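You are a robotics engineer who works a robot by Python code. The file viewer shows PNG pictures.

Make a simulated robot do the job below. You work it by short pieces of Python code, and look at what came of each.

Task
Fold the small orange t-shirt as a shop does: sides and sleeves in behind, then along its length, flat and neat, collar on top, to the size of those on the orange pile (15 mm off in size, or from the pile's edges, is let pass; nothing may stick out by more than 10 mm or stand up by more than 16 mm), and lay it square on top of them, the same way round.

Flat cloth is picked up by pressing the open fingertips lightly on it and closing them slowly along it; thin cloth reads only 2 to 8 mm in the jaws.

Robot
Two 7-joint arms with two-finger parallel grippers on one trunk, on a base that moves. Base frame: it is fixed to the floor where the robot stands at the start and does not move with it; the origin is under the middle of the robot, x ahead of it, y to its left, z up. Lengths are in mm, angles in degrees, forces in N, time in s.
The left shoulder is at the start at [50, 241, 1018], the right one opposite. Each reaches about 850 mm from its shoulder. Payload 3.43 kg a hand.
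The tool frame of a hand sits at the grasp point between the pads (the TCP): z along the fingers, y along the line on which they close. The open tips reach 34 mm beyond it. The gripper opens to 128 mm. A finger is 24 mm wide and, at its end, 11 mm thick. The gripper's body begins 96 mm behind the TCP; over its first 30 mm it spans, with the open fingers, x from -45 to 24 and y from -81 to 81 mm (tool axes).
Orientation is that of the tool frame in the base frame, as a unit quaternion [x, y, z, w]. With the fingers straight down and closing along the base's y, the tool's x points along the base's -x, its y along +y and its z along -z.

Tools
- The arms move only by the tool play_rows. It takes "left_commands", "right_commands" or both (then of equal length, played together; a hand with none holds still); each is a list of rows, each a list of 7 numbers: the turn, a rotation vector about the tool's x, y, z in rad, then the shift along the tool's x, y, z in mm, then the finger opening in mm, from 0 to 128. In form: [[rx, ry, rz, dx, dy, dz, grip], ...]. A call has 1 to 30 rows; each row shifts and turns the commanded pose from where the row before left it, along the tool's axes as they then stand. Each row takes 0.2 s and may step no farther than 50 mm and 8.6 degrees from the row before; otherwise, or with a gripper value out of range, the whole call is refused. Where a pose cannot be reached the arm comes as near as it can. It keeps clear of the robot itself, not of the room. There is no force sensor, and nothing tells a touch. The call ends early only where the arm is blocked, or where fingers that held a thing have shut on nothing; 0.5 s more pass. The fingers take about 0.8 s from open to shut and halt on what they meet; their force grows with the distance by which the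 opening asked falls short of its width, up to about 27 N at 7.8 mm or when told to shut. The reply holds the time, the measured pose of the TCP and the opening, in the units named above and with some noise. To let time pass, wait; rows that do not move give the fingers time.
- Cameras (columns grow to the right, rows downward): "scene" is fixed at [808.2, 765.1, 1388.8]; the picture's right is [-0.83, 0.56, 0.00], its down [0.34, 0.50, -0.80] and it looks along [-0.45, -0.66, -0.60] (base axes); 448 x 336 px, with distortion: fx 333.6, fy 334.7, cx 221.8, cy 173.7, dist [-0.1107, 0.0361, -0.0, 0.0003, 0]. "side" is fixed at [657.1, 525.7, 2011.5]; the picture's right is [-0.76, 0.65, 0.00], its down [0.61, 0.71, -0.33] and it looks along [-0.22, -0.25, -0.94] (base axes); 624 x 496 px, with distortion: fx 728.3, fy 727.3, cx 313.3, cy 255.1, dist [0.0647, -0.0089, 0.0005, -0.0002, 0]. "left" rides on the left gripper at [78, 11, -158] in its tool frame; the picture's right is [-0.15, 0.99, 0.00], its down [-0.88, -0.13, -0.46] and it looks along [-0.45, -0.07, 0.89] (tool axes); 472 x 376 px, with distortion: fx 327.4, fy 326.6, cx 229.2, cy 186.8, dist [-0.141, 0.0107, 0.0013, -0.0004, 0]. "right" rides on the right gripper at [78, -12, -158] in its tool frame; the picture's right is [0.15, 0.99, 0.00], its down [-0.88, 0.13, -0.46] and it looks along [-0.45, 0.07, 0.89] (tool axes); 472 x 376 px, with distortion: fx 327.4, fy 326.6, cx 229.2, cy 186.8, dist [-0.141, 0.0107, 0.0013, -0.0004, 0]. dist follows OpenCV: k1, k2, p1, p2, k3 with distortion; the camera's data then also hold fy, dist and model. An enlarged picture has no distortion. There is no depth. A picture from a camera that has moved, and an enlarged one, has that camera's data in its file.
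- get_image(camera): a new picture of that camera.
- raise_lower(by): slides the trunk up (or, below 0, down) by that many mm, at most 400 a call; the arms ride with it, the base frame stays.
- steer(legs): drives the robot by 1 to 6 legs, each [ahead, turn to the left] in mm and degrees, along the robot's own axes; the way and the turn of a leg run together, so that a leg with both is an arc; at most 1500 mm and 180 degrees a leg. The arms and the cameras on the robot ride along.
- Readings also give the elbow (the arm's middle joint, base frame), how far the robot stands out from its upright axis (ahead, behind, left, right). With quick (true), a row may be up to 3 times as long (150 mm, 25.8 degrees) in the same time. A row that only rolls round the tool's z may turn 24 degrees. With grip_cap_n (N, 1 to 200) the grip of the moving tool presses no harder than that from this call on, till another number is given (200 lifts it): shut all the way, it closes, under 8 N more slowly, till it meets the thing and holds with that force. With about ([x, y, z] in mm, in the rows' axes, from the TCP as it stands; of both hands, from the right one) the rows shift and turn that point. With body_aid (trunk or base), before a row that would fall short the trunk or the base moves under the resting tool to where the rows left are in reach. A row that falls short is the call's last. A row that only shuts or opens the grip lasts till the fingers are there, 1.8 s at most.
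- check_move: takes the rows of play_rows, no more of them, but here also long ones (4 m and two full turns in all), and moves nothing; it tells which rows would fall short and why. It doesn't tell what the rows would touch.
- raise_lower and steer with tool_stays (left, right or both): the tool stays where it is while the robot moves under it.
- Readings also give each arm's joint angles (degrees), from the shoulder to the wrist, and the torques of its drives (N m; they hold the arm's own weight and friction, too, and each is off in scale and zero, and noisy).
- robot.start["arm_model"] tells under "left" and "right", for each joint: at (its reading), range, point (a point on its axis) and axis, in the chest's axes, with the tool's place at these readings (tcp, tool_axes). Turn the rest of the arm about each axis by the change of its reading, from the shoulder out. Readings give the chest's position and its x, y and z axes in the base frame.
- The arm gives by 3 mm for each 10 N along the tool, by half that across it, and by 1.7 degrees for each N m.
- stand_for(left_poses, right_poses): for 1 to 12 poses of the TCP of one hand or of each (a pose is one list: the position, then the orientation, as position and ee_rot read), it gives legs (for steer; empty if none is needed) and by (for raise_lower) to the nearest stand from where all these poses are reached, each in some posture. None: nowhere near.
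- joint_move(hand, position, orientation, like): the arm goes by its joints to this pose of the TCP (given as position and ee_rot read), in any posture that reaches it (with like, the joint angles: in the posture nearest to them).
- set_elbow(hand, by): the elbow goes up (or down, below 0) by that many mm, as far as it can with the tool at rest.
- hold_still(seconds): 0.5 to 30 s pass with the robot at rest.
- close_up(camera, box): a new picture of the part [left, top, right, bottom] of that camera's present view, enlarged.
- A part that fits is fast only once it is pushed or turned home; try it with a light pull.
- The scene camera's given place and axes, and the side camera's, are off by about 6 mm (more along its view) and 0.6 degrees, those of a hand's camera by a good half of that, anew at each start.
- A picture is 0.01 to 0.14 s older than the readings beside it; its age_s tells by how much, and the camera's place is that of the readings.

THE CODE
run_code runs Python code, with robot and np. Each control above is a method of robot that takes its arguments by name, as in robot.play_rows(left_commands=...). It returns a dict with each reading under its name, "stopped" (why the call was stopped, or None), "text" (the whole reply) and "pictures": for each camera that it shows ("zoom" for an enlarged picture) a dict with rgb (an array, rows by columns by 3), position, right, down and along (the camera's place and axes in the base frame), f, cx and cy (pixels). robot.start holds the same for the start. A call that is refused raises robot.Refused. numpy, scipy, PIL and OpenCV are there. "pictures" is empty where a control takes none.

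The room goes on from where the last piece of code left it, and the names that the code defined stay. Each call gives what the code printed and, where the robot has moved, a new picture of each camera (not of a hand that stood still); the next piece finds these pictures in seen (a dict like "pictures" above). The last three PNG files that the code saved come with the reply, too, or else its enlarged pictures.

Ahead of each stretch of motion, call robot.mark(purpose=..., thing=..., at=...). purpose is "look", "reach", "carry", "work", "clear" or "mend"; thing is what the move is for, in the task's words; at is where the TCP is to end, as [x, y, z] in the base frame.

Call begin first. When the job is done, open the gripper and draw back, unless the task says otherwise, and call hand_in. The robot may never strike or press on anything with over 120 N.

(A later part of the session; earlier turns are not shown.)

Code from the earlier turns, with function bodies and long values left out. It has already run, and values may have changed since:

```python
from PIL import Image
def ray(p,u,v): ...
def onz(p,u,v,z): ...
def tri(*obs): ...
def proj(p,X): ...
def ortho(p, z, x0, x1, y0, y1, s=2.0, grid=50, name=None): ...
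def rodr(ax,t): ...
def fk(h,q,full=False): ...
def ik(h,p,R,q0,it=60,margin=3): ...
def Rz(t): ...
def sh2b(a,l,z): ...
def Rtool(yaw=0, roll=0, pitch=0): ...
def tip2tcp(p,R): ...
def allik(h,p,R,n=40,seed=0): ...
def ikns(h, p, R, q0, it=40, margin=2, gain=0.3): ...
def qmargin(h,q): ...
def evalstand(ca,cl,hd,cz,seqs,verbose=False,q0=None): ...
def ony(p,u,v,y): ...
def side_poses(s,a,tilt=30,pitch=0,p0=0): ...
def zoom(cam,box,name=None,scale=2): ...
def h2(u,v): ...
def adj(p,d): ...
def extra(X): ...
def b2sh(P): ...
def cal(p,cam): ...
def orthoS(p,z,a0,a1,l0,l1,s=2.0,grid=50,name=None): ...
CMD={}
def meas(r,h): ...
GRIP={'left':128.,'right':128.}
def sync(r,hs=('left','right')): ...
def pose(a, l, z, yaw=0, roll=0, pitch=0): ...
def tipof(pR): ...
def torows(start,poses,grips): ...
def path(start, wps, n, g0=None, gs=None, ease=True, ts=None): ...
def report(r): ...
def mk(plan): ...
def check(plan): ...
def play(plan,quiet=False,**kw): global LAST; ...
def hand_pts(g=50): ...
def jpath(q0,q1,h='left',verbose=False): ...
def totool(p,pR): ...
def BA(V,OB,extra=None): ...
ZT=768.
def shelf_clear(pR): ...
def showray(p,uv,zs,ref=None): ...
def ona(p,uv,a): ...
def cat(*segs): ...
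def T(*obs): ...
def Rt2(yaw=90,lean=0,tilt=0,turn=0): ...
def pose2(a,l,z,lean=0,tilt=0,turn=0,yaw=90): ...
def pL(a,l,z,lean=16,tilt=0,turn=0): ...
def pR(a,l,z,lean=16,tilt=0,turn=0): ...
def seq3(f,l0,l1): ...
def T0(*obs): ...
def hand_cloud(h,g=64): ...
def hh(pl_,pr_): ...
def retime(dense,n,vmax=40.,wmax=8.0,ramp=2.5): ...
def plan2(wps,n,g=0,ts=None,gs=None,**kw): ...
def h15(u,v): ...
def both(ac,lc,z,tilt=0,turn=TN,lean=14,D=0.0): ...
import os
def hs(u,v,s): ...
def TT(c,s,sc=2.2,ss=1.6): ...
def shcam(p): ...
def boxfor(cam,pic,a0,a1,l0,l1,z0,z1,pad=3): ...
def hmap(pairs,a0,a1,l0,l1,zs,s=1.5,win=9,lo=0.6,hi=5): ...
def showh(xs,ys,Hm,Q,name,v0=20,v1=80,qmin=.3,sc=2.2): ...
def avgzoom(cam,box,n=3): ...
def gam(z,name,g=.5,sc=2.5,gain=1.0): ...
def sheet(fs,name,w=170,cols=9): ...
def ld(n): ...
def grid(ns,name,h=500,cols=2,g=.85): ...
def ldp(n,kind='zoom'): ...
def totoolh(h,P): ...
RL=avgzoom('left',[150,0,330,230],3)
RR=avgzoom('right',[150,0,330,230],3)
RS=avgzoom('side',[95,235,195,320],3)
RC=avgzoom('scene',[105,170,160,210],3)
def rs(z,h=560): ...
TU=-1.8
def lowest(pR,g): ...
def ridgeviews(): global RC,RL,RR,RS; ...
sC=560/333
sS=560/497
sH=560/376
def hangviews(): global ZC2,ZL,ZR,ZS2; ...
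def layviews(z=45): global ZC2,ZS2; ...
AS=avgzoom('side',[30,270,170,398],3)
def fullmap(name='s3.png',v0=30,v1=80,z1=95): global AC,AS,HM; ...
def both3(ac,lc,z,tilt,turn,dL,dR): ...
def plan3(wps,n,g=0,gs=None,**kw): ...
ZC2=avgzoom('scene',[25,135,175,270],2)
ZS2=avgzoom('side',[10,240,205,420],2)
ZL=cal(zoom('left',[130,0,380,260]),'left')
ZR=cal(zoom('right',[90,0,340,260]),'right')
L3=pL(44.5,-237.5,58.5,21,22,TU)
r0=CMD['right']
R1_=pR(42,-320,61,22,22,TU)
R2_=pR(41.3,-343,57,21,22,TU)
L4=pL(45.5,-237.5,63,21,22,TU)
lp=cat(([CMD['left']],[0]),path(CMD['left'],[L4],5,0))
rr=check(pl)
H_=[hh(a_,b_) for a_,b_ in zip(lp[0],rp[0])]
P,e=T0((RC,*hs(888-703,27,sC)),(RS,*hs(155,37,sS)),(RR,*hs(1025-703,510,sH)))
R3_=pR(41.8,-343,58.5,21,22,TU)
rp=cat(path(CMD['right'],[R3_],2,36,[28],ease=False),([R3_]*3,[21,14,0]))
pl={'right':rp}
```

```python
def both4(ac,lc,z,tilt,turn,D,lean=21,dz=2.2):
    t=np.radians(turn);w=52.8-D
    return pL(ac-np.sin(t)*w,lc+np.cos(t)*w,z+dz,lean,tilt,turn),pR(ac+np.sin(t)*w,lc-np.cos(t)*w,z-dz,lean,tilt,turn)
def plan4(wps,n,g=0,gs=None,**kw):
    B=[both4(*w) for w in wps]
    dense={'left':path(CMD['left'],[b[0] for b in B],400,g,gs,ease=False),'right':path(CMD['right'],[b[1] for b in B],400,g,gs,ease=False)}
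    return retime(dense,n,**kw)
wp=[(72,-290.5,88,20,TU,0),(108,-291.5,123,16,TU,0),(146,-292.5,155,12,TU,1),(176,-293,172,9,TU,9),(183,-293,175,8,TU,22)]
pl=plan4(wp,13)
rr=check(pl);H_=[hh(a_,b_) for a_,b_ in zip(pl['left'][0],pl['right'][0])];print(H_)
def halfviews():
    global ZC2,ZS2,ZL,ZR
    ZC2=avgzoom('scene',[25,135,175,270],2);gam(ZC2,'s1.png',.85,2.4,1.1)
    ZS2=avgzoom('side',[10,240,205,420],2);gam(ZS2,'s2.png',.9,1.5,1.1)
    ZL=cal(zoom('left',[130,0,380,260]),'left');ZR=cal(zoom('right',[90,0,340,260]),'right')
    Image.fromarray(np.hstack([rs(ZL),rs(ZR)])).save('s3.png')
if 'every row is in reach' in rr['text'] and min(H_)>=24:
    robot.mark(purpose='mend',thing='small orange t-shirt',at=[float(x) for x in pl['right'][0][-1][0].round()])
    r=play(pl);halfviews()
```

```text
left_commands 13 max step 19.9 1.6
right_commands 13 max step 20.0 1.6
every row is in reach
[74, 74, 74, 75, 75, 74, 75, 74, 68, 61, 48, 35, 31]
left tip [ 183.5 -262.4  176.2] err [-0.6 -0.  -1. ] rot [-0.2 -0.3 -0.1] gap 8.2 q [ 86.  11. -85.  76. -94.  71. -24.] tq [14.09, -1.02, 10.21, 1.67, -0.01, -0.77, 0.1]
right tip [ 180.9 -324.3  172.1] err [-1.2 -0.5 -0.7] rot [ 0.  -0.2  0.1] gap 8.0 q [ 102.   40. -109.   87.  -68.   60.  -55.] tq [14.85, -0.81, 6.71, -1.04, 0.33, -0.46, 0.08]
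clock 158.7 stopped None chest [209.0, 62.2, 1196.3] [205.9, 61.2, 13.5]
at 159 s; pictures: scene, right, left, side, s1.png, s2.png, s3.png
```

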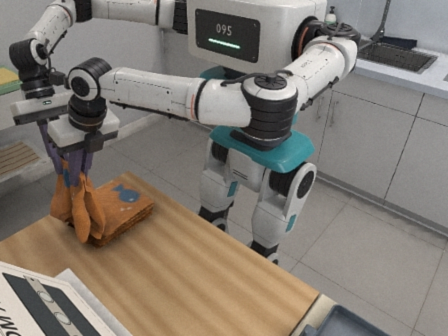

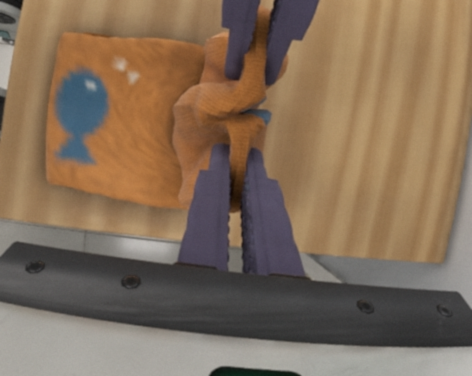

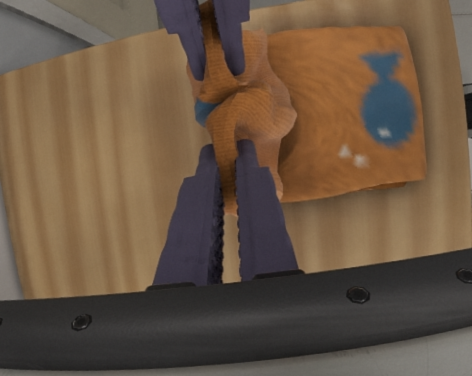

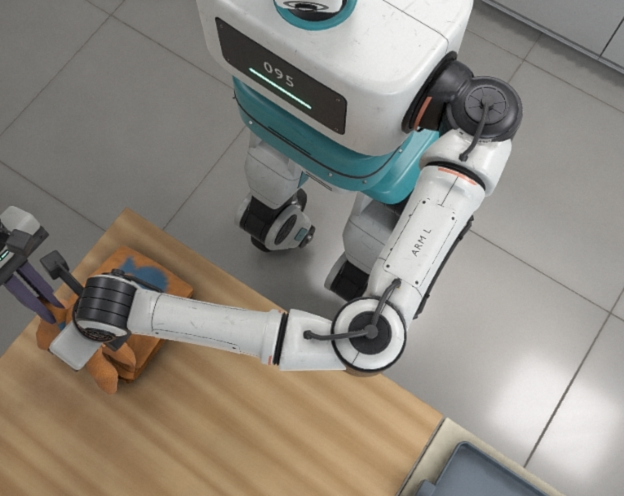

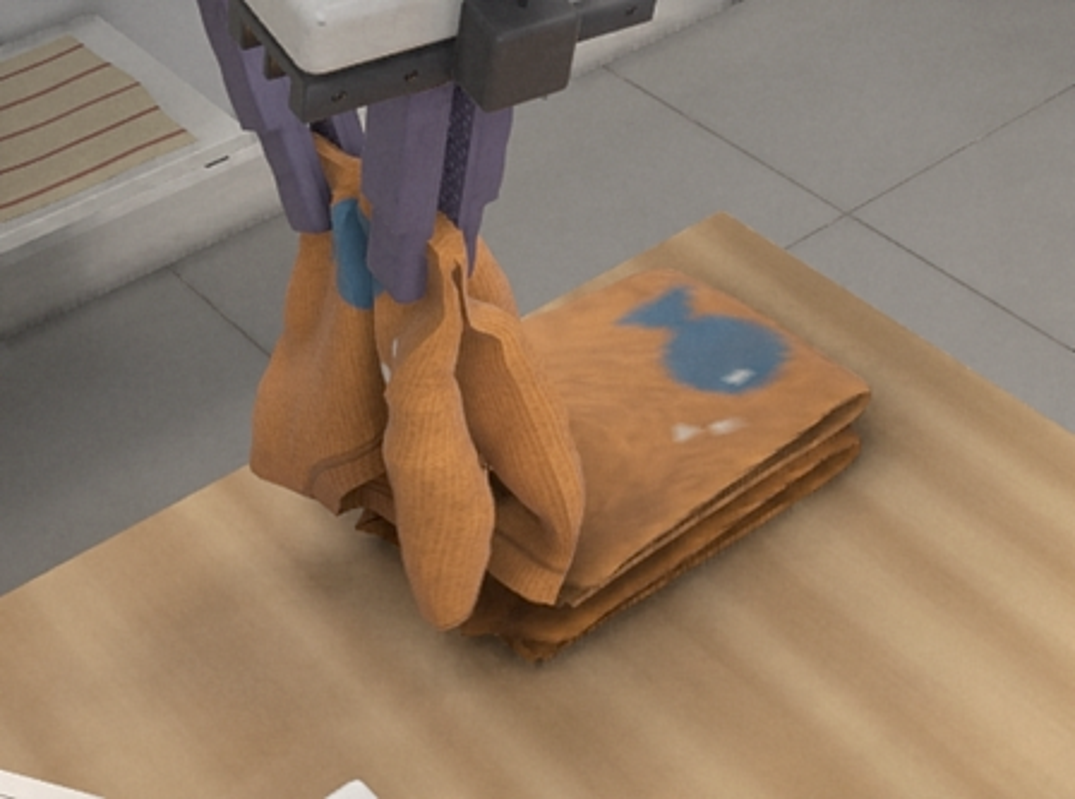

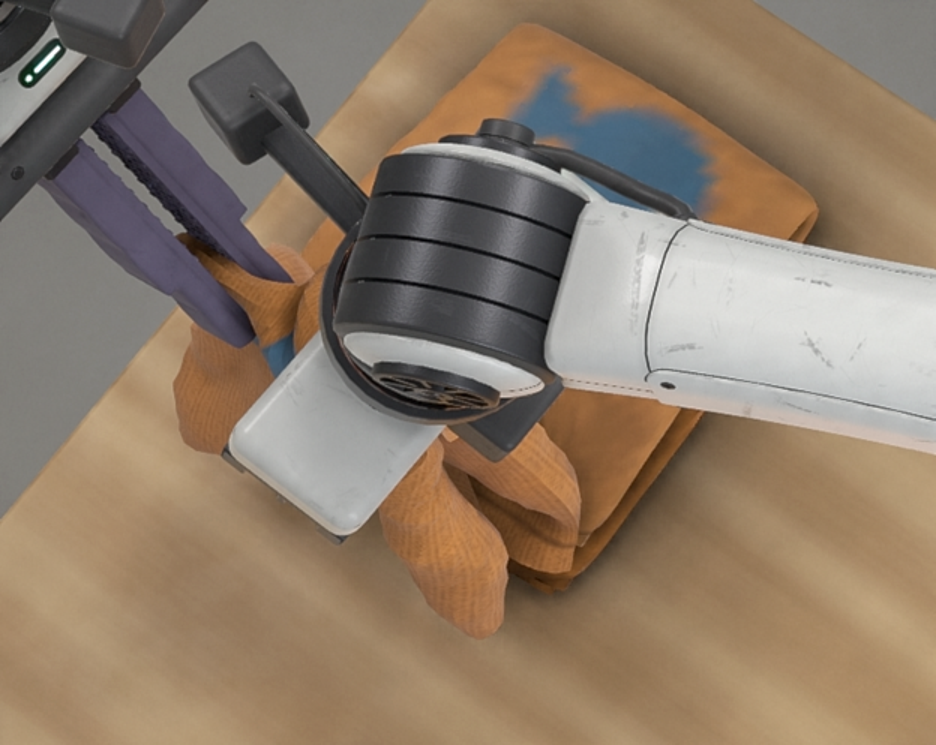

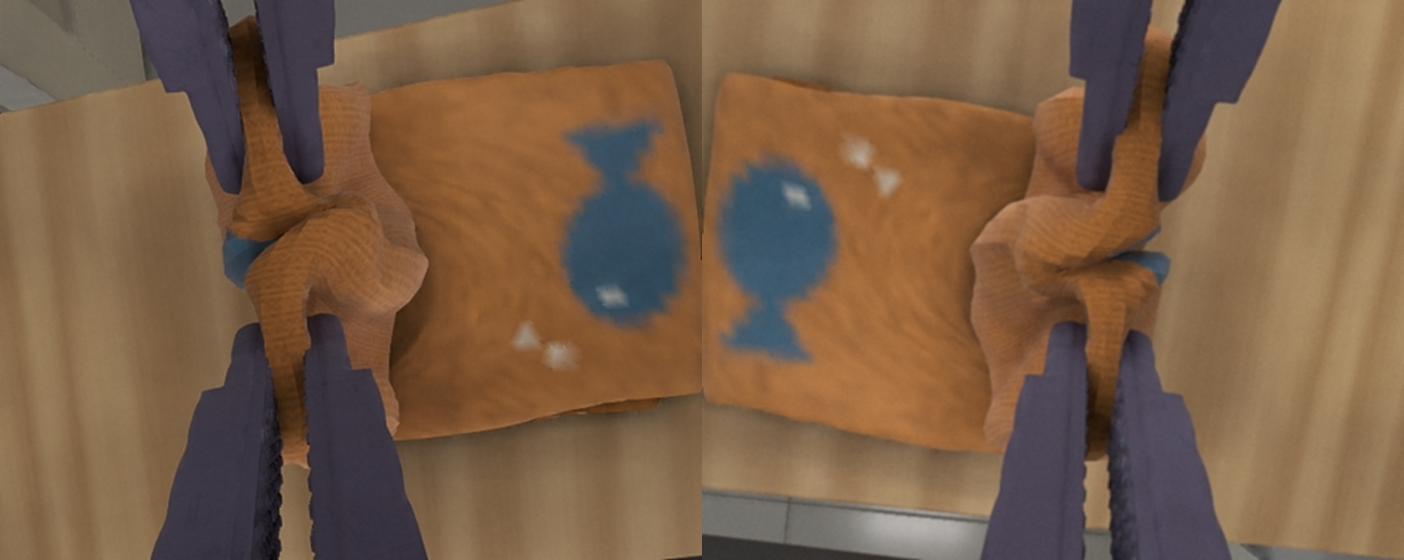

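```python
print('shoulder L',TT((445,630),(483,637),2.4,1.5))
print('shoulder L side',TT((493,520),(507,555),2.4,1.5))
print('shoulder R',TT((252,470),(186,444),2.4,1.5))
print('shoulder R side',TT((258,395),(174,383),2.4,1.5))
print('hem L',TT((555,605),(571,573),2.4,1.5))
U=avgzoom('scene',[45,190,125,258],4);gam(U,'s1.png',.7,2.6,1.4)
U2=avgzoom('side',[25,310,150,405],3);gam(U2,'s2.png',.8,1.8,1.2)
```

```text
shoulder L (array([ 235. , -220.3,   46.9]), array([0.5, 0.5]))
shoulder L side (array([ 204.2, -218.8,   84.9]), array([0.2, 0.2]))
shoulder R (array([ 233.7, -369.3,   44.2]), array([0.1, 0.1]))
shoulder R side (array([ 216.9, -376.5,   72.4]), array([0.8, 0.8]))
hem L (array([ 195.9, -208.5,   35.3]), array([0.3, 0.3]))
at 159 s; pictures: s1.png, s2.png
```

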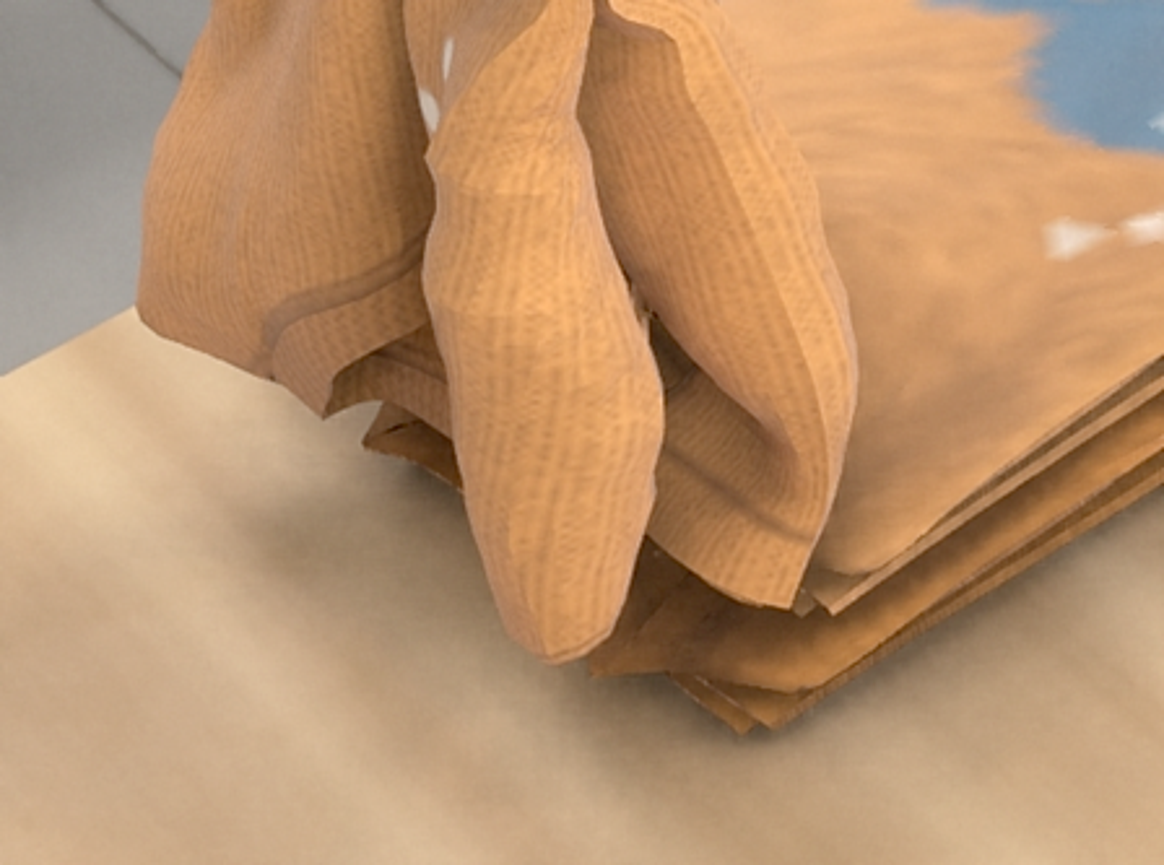

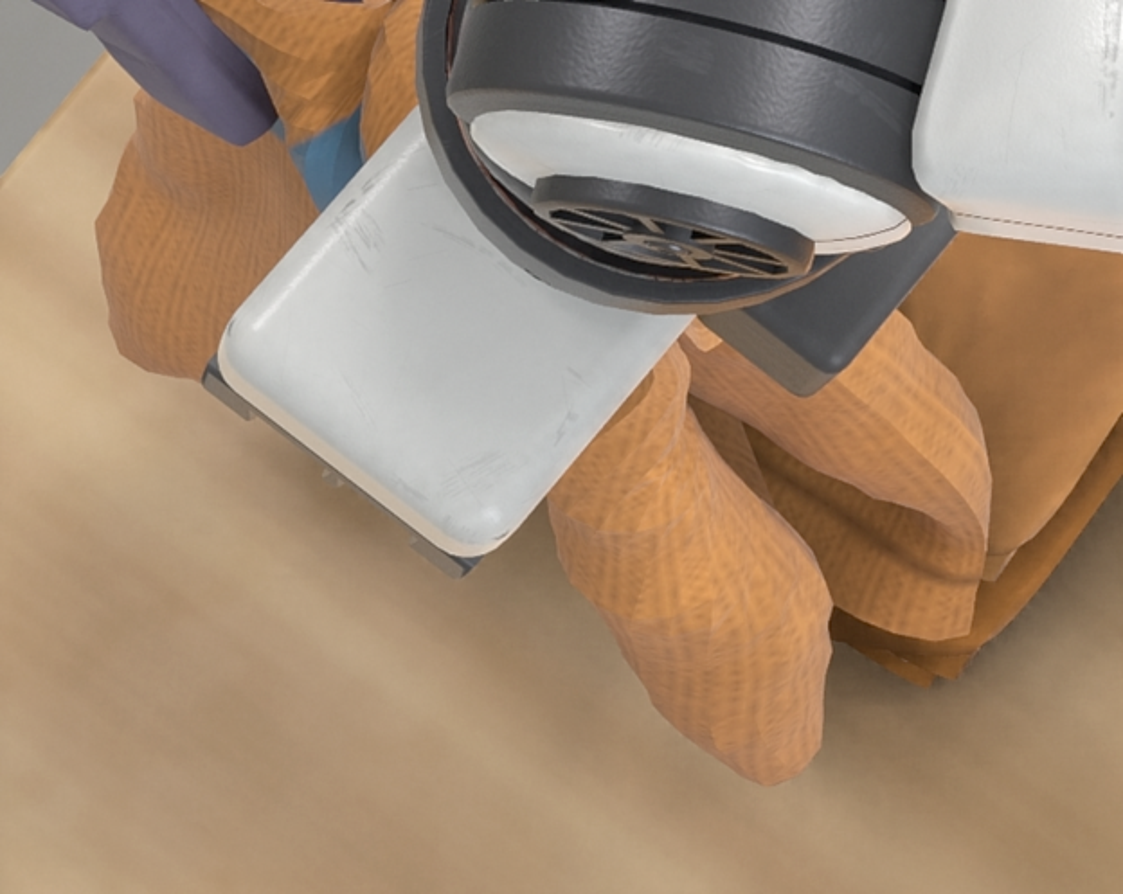

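```python
wp=[(182,-293,175,8,TU,26,26),(160,-292,167,11,TU,25,25.5),(130,-291,148,15,TU,24,25),(104,-290,124,19,TU,23,24.5),(84,-289.5,102,22,TU,21,24)]
pl=plan4(wp,11)
rr=check(pl);H_=[hh(a_,b_) for a_,b_ in zip(pl['left'][0],pl['right'][0])];print(H_)
if 'every row is in reach' in rr['text'] and min(H_)>=24:
    robot.mark(purpose='mend',thing='small orange t-shirt',at=[float(x) for x in pl['right'][0][-1][0].round()])
    r=play(pl);layviews(52)
```

```text
left_commands 11 max step 19.8 2.8
right_commands 11 max step 19.8 2.7
every row is in reach
[38, 34, 33, 35, 36, 37, 37, 39, 41, 42, 42]
left tip [  84.6 -257.3  102.7] err [-0.4  0.3 -1.4] rot [0.2 0.1 0.1] gap 8.2 q [  78.   19.  -97.  110. -129.   63.    8.] tq [11.72, -0.83, 10.45, 2.01, -0.36, -0.47, -0.02]
right tip [  82.1 -321.7   98.8] err [-0.9 -0.4 -1. ] rot [-0.1  0.   0.1] gap 8.0 q [  97.   59. -120.  122. -109.   37.  -28.] tq [9.72, -1.35, 5.76, 0.13, -0.08, -0.59, 0.03]
clock 162.0 stopped None chest [209.1, 62.1, 1199.0] [205.9, 61.2, 13.5]
at 163 s; pictures: scene, right, left, side, s1.png, s2.png, s3.png
```

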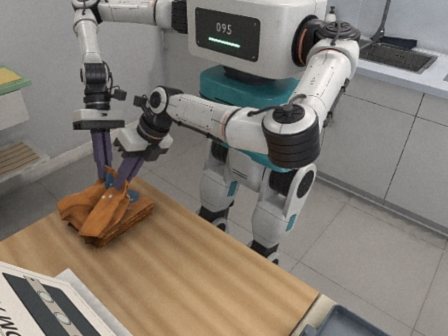

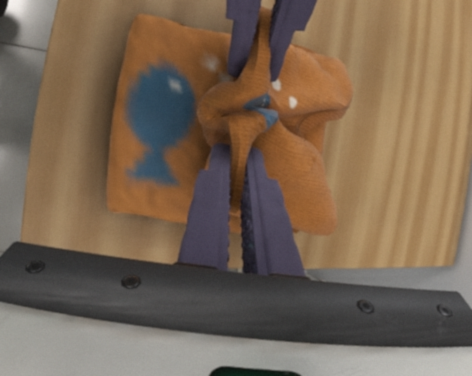

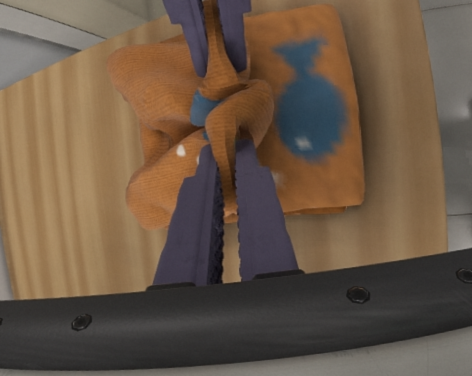

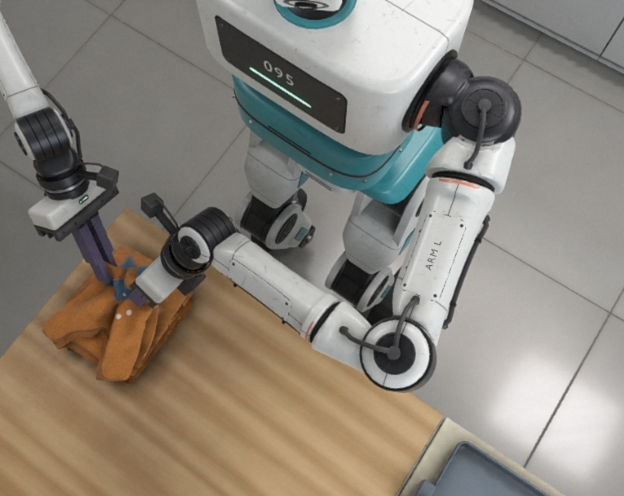

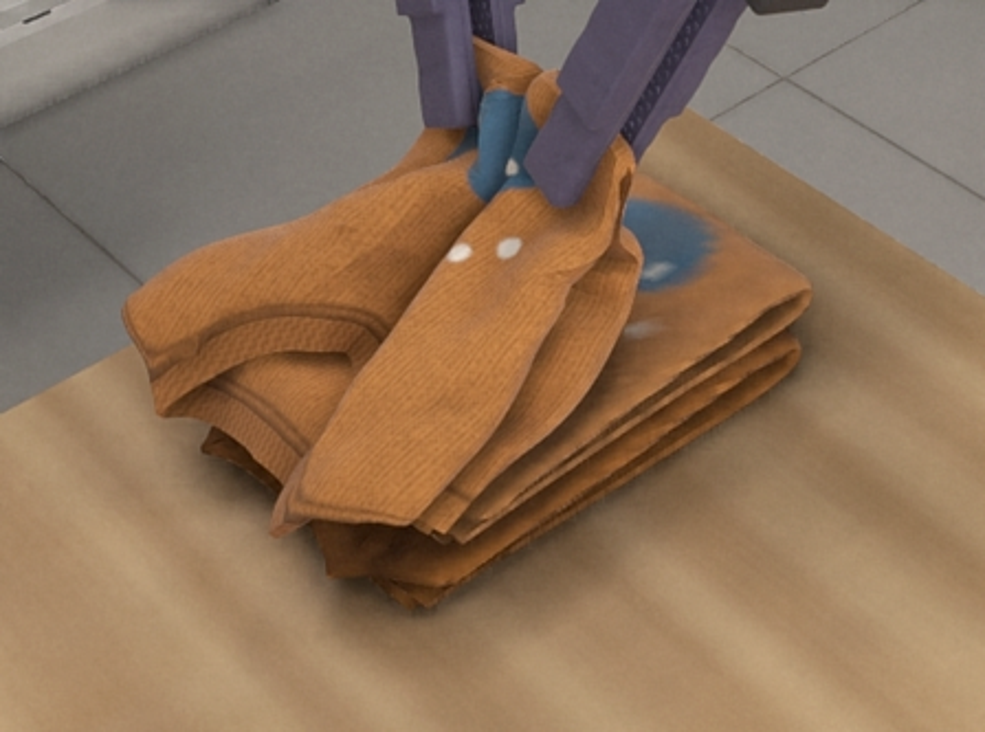

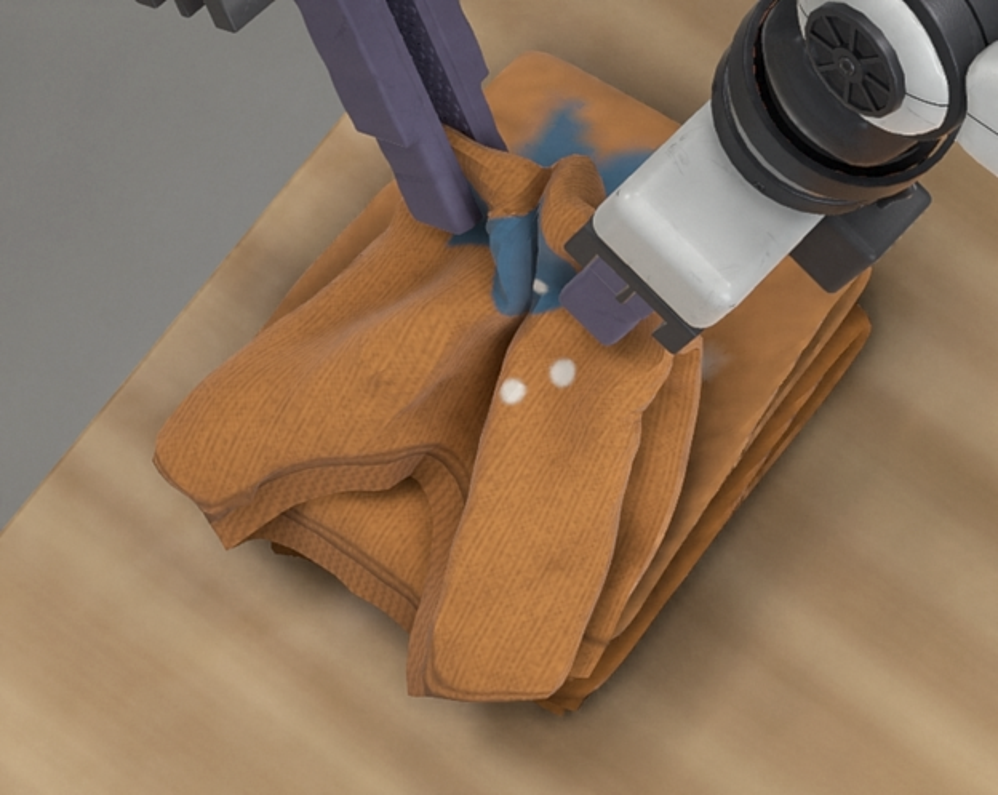

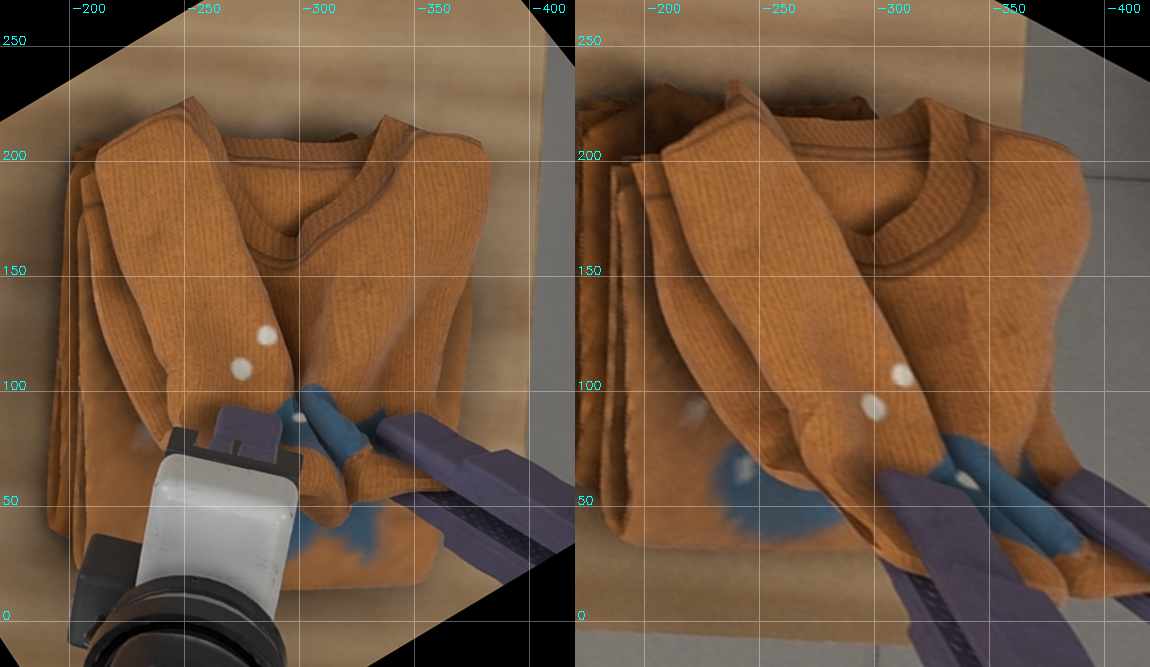

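```python
wp=[(66,-289.5,82,25,TU,17,23),(53,-289.5,68,28,-1.4,10,22),(46,-289.5,61,29,-1.2,3,21),(45,-289.5,60,29,-1.2,0,21)]
pl=plan4(wp,9)
rr=check(pl);H_=[hh(a_,b_) for a_,b_ in zip(pl['left'][0],pl['right'][0])];print(H_,[lowest(pl[h][0][-1],8) for h in pl])
if 'every row is in reach' in rr['text'] and min(H_)>=24:
    robot.mark(purpose='carry',thing='small orange t-shirt',at=[float(x) for x in pl['right'][0][-1][0].round()])
    r=play(pl);layviews(52);fullmap()
```

```text
left_commands 9 max step 11.0 1.7
right_commands 9 max step 10.9 1.7
every row is in reach
[42, 44, 47, 52, 59, 63, 66, 72, 74] [array([  35.3, -225.3,   51.2]), array([  32.6, -353.3,   46.8])]
left tip [  45.4 -236.4   60.9] err [-0.6  0.3 -1.3] rot [ 0.2  0.1 -0.2] gap 8.2 q [  72.   18. -104.  118. -149.   72.   20.] tq [10.53, -0.38, 9.38, 3.1, -0.43, -0.19, 0.0]
right tip [  43.2 -342.4   56.9] err [-0.7 -0.2 -0.9] rot [0.1 0.  0.3] gap 7.9 q [  86.   66. -121.  130. -142.   36.  -12.] tq [7.6, 0.25, 4.68, 1.62, -0.23, -0.18, 0.0]
clock 164.6 stopped None chest [209.0, 62.2, 1199.0] [205.9, 61.2, 13.5]
at 166 s; pictures: scene, right, left, side, s1.png, s2.png, s3.png
```

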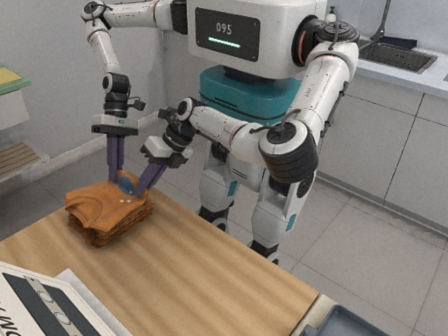

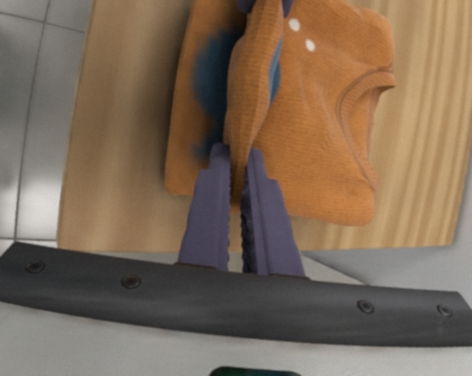

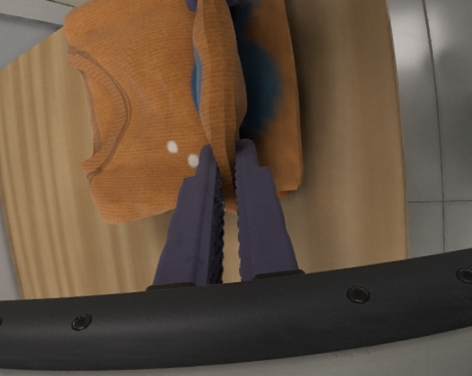

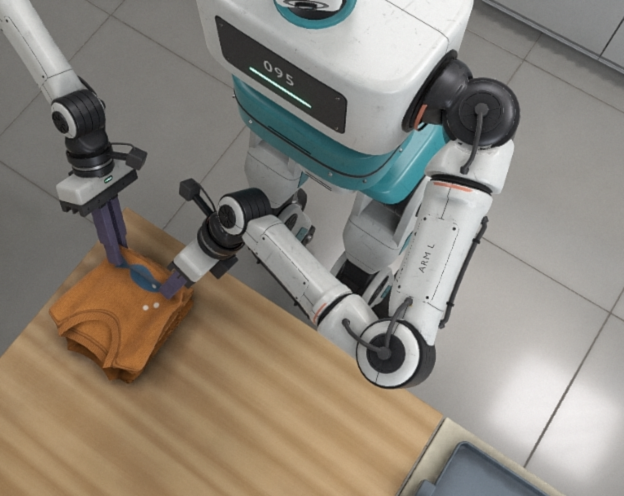

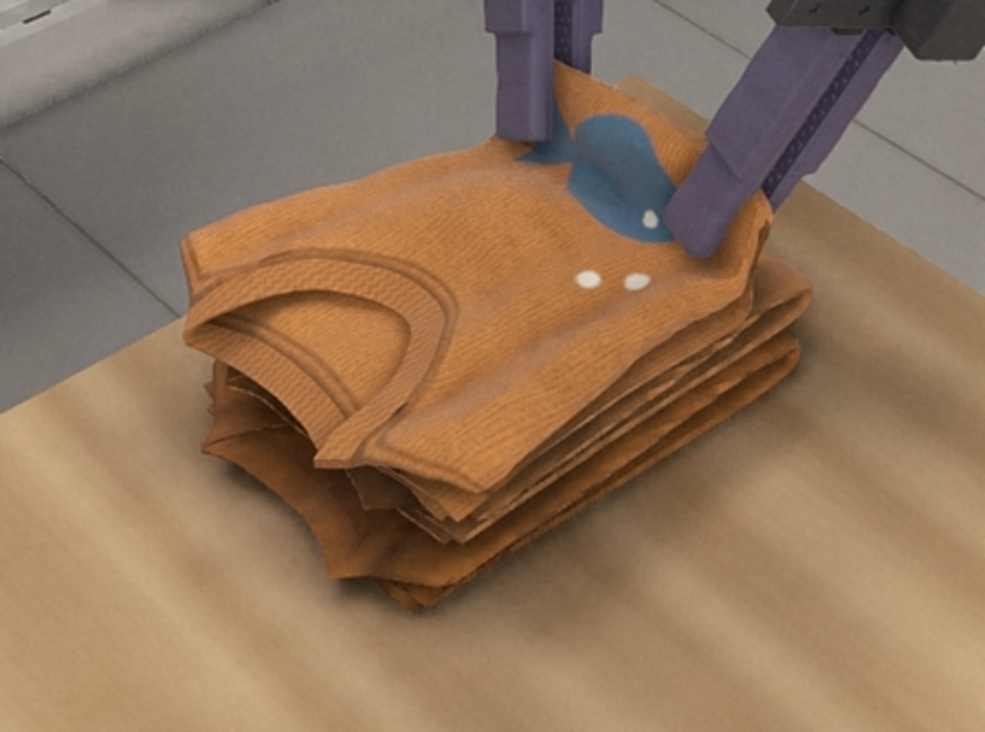

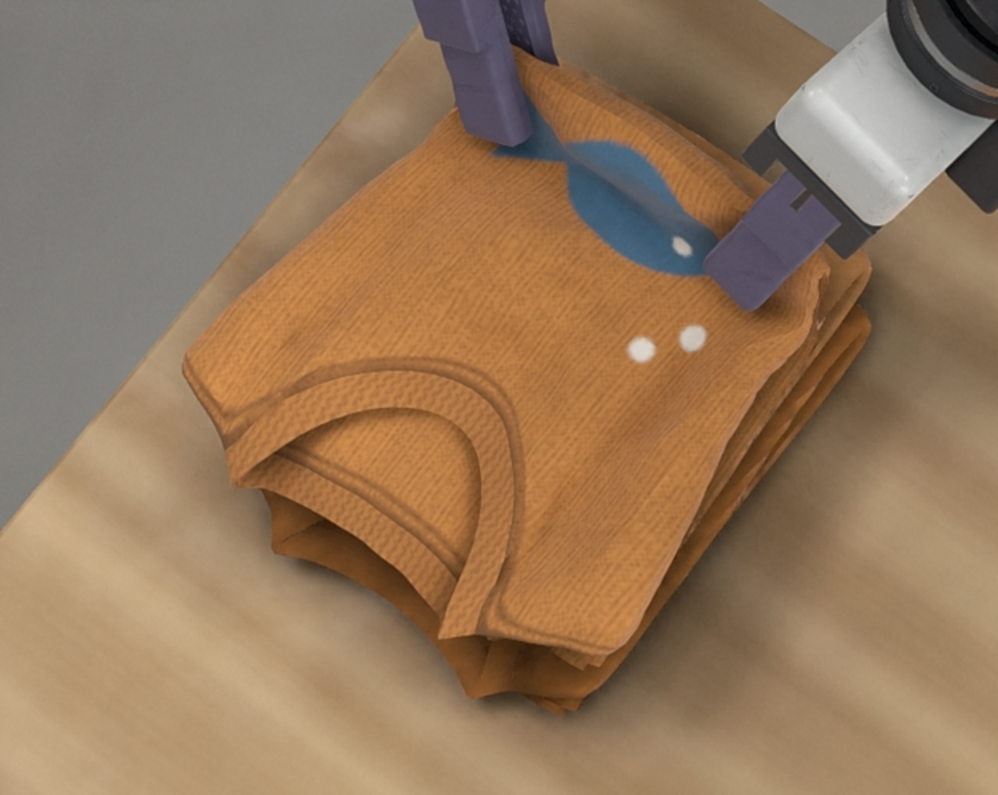

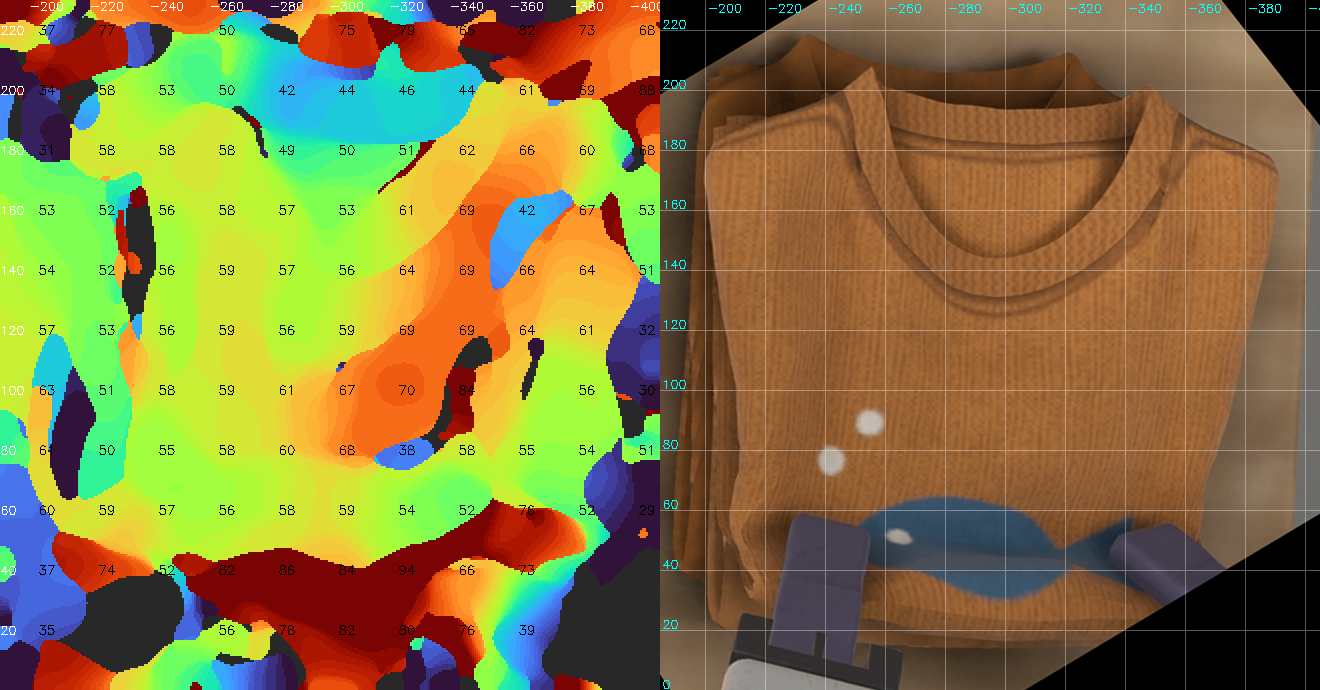

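```python
print('tip L',TT((314,466),(438,637)),'tip R',TT((185,338),(233,485)))
print('shoulder L',TT((487,492),(620,650)),'shoulder R',TT((182,241),(184,362)))
p148=cal(ldp(148),'right')
i1=orthoS(p148,ZT+12,220,420,-170,60,3,20)
i2=orthoS(AS,ZT+55,30,230,-412,-182,3,20)
Image.fromarray(np.hstack([i1,i2])).save('s1.png')
i3=orthoS(cal(robot.start['pictures']['side'],'side'),ZT+3,-20,420,-260,260,2.2,20);Image.fromarray(i3).save('s2.png')
print([f for f in sorted(os.listdir('pics')) if f.endswith('.png') and 146<=int(f[:3])<=168])
```

```text
tip L (array([ 207.4, -257.3,   50.9]), array([0.1, 0.1])) tip R (array([ 200.9, -348. ,   54.6]), array([0.1, 0.1]))
shoulder L (array([ 178.2, -200.9,   50.4]), array([1., 1.])) shoulder R (array([ 175.8, -384.9,   65.5]), array([0.6, 0.6]))
['146_zoom.png', '147_left.png', '147_right.png', '147_scene.png', '147_side.png', '148_zoom.png', '153_left.png', '153_right.png', '153_scene.png', '153_side.png', '154_zoom.png', '156_zoom.png', '157_zoom.png', '158_left.png', '158_right.png', '158_scene.png', '158_side.png', '159_zoom.png', '160_zoom.png', '161_zoom.png', '163_left.png', '163_right.png', '163_scene.png', '163_side.png', '165_left.png', '165_right.png', '165_scene.png', '165_side.png', '168_zoom.png']
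at 166 s; pictures: s1.png, s2.png
```

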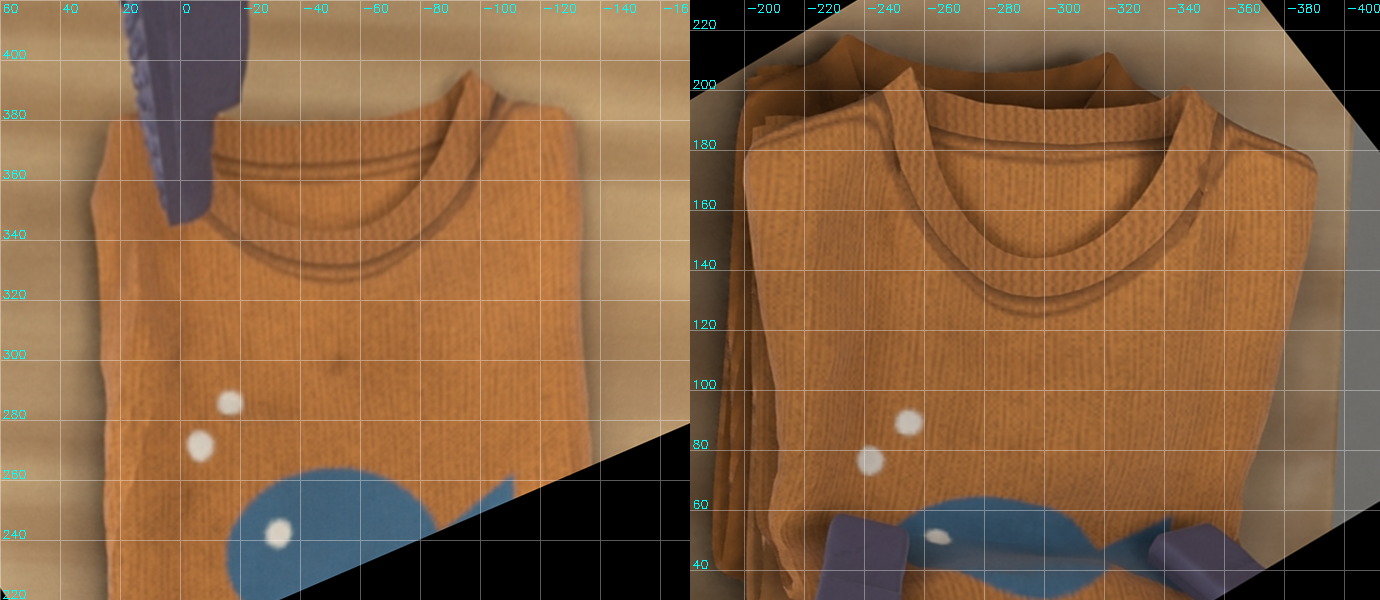

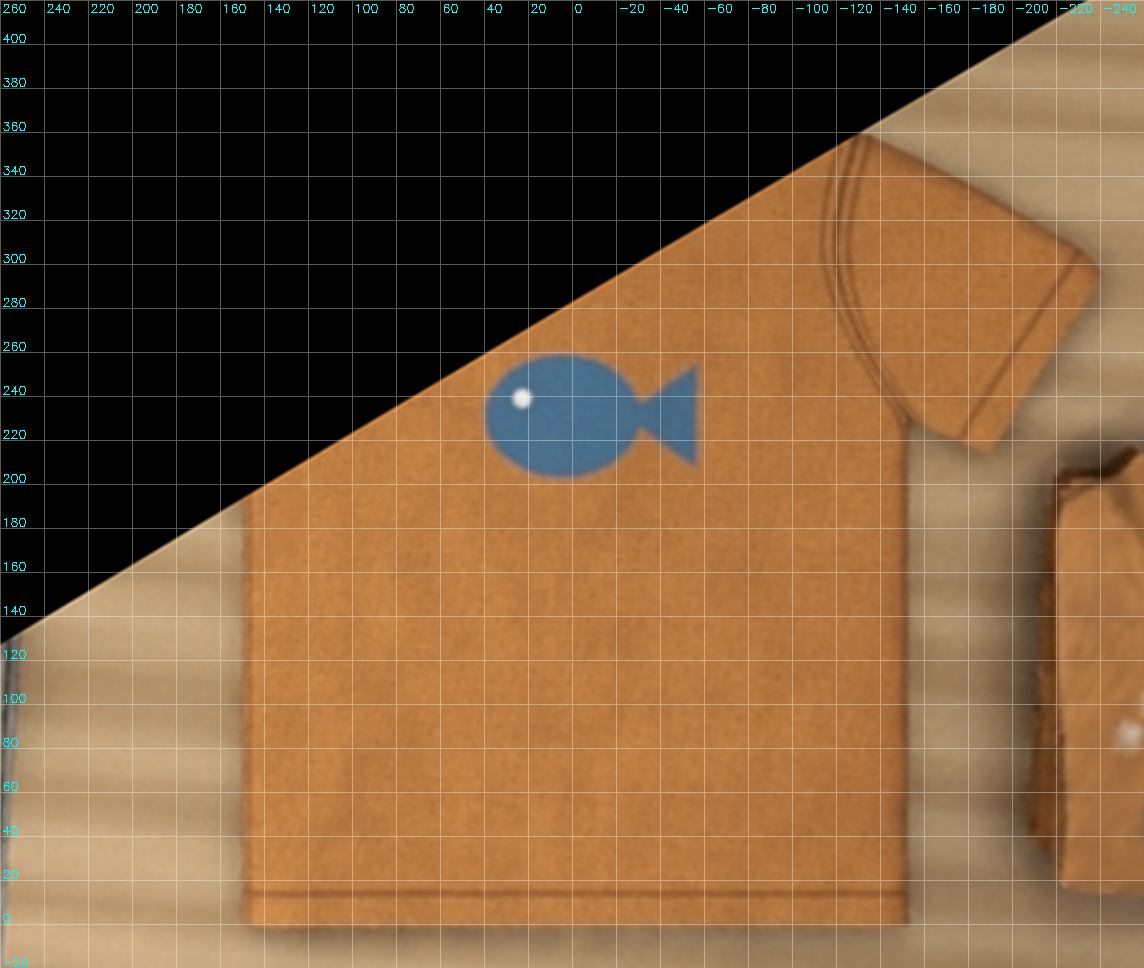

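```python
wp=[(75,-290,92,22,TU,0),(112,-290,130,16,TU,0),(148,-288,172,11,TU,0),(168,-270,207,8,-1.5,0),(160,-190,210,8,-1,0),(138,-105,196,14,0,0),(142,-85,166,24,0,0),(170,-85,152,28,0,0),(200,-85,149,28,0,0)]
pl=plan4(wp,22)
rr=check(pl);H_=[hh(a_,b_) for a_,b_ in zip(pl['left'][0],pl['right'][0])];print(min(H_),min(shelf_clear(p) for p in pl['left'][0]))
wp2=wp+[(198,-85,110,16,0,0),(195,-85,60,5,0,0),(195,-85,14,0,0,0)]
pl2=plan4(wp2,30);rr2=check(pl2);print(min(shelf_clear(p) for p in pl2['left'][0]))
```

```text
left_commands 22 max step 27.0 5.2
right_commands 22 max step 26.9 5.2
every row is in reach
74 143.81945670542243
left_commands 30 max step 25.6 4.9
right_commands 30 max step 25.5 4.9
every row is in reach
114.93359514640505
at 166 s; pictures: scene, side
```

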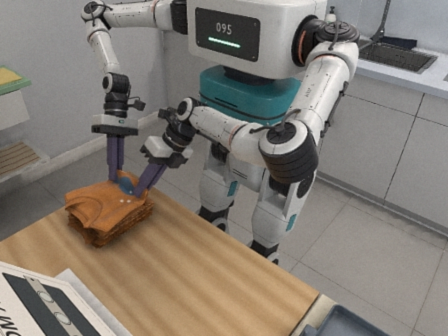

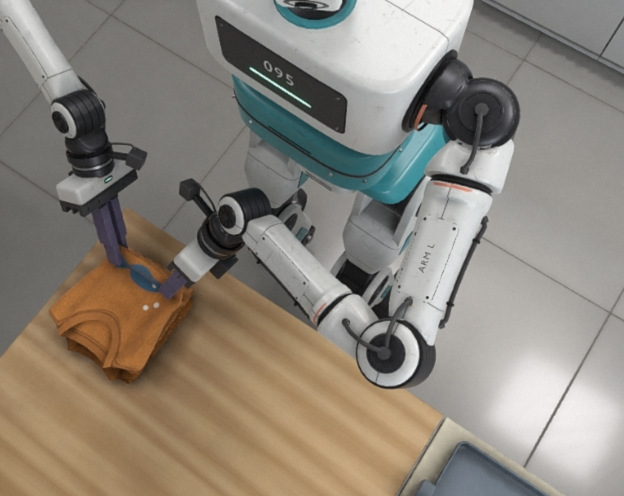

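```python
wp=[(75,-290,92,22,TU,0),(112,-290,130,16,TU,0),(148,-288,172,11,TU,0),(168,-270,207,8,-1.5,0),(155,-190,210,10,-1,0),(132,-105,196,17,0,0),(130,-85,170,24,0,0)]
pl=plan4(wp,19)
rr=check(pl)
def tabviews(sb=(85,175,235,315),db=(130,290,380,495)):
    global ZC2,ZS2,ZL,ZR
    ZC2=avgzoom('scene',sb,2);gam(ZC2,'s1.png',.85,2.4,1.1)
    ZS2=avgzoom('side',db,2);gam(ZS2,'s2.png',.9,1.5,1.1)
    ZL=cal(zoom('left',[80,0,420,270]),'left');ZR=cal(zoom('right',[50,0,390,270]),'right')
    Image.fromarray(np.hstack([rs(ZL),rs(ZR)])).save('s3.png')
if 'every row is in reach' in rr['text']:
    robot.mark(purpose='mend',thing='small orange t-shirt',at=[float(x) for x in pl['right'][0][-1][0].round()])
    r=play(pl);tabviews()
```

```text
left_commands 19 max step 26.8 3.4
right_commands 19 max step 26.7 3.5
every row is in reach
left tip [129.7 -32.1 170.9] err [-0.1 -0.  -1.2] rot [ 0.3  0.3 -0.2] gap 8.1 q [  81.   60.  -86.  126. -111.   62.  -21.] tq [9.28, 1.71, 9.78, 1.19, -0.24, -0.62, -0.02]
right tip [ 129.7 -138.1  167. ] err [-0.4 -0.1 -0.8] rot [-0.2  0.  -0.2] gap 7.9 q [ 110.   19. -118.  109. -105.   41.    0.] tq [12.9, 0.43, 5.9, -1.86, -0.29, -0.14, 0.02]
clock 170.1 stopped None chest [209.1, 62.2, 1199.4] [206.0, 61.2, 13.5]
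at 171 s; pictures: scene, right, left, side, s1.png, s2.png, s3.png
```

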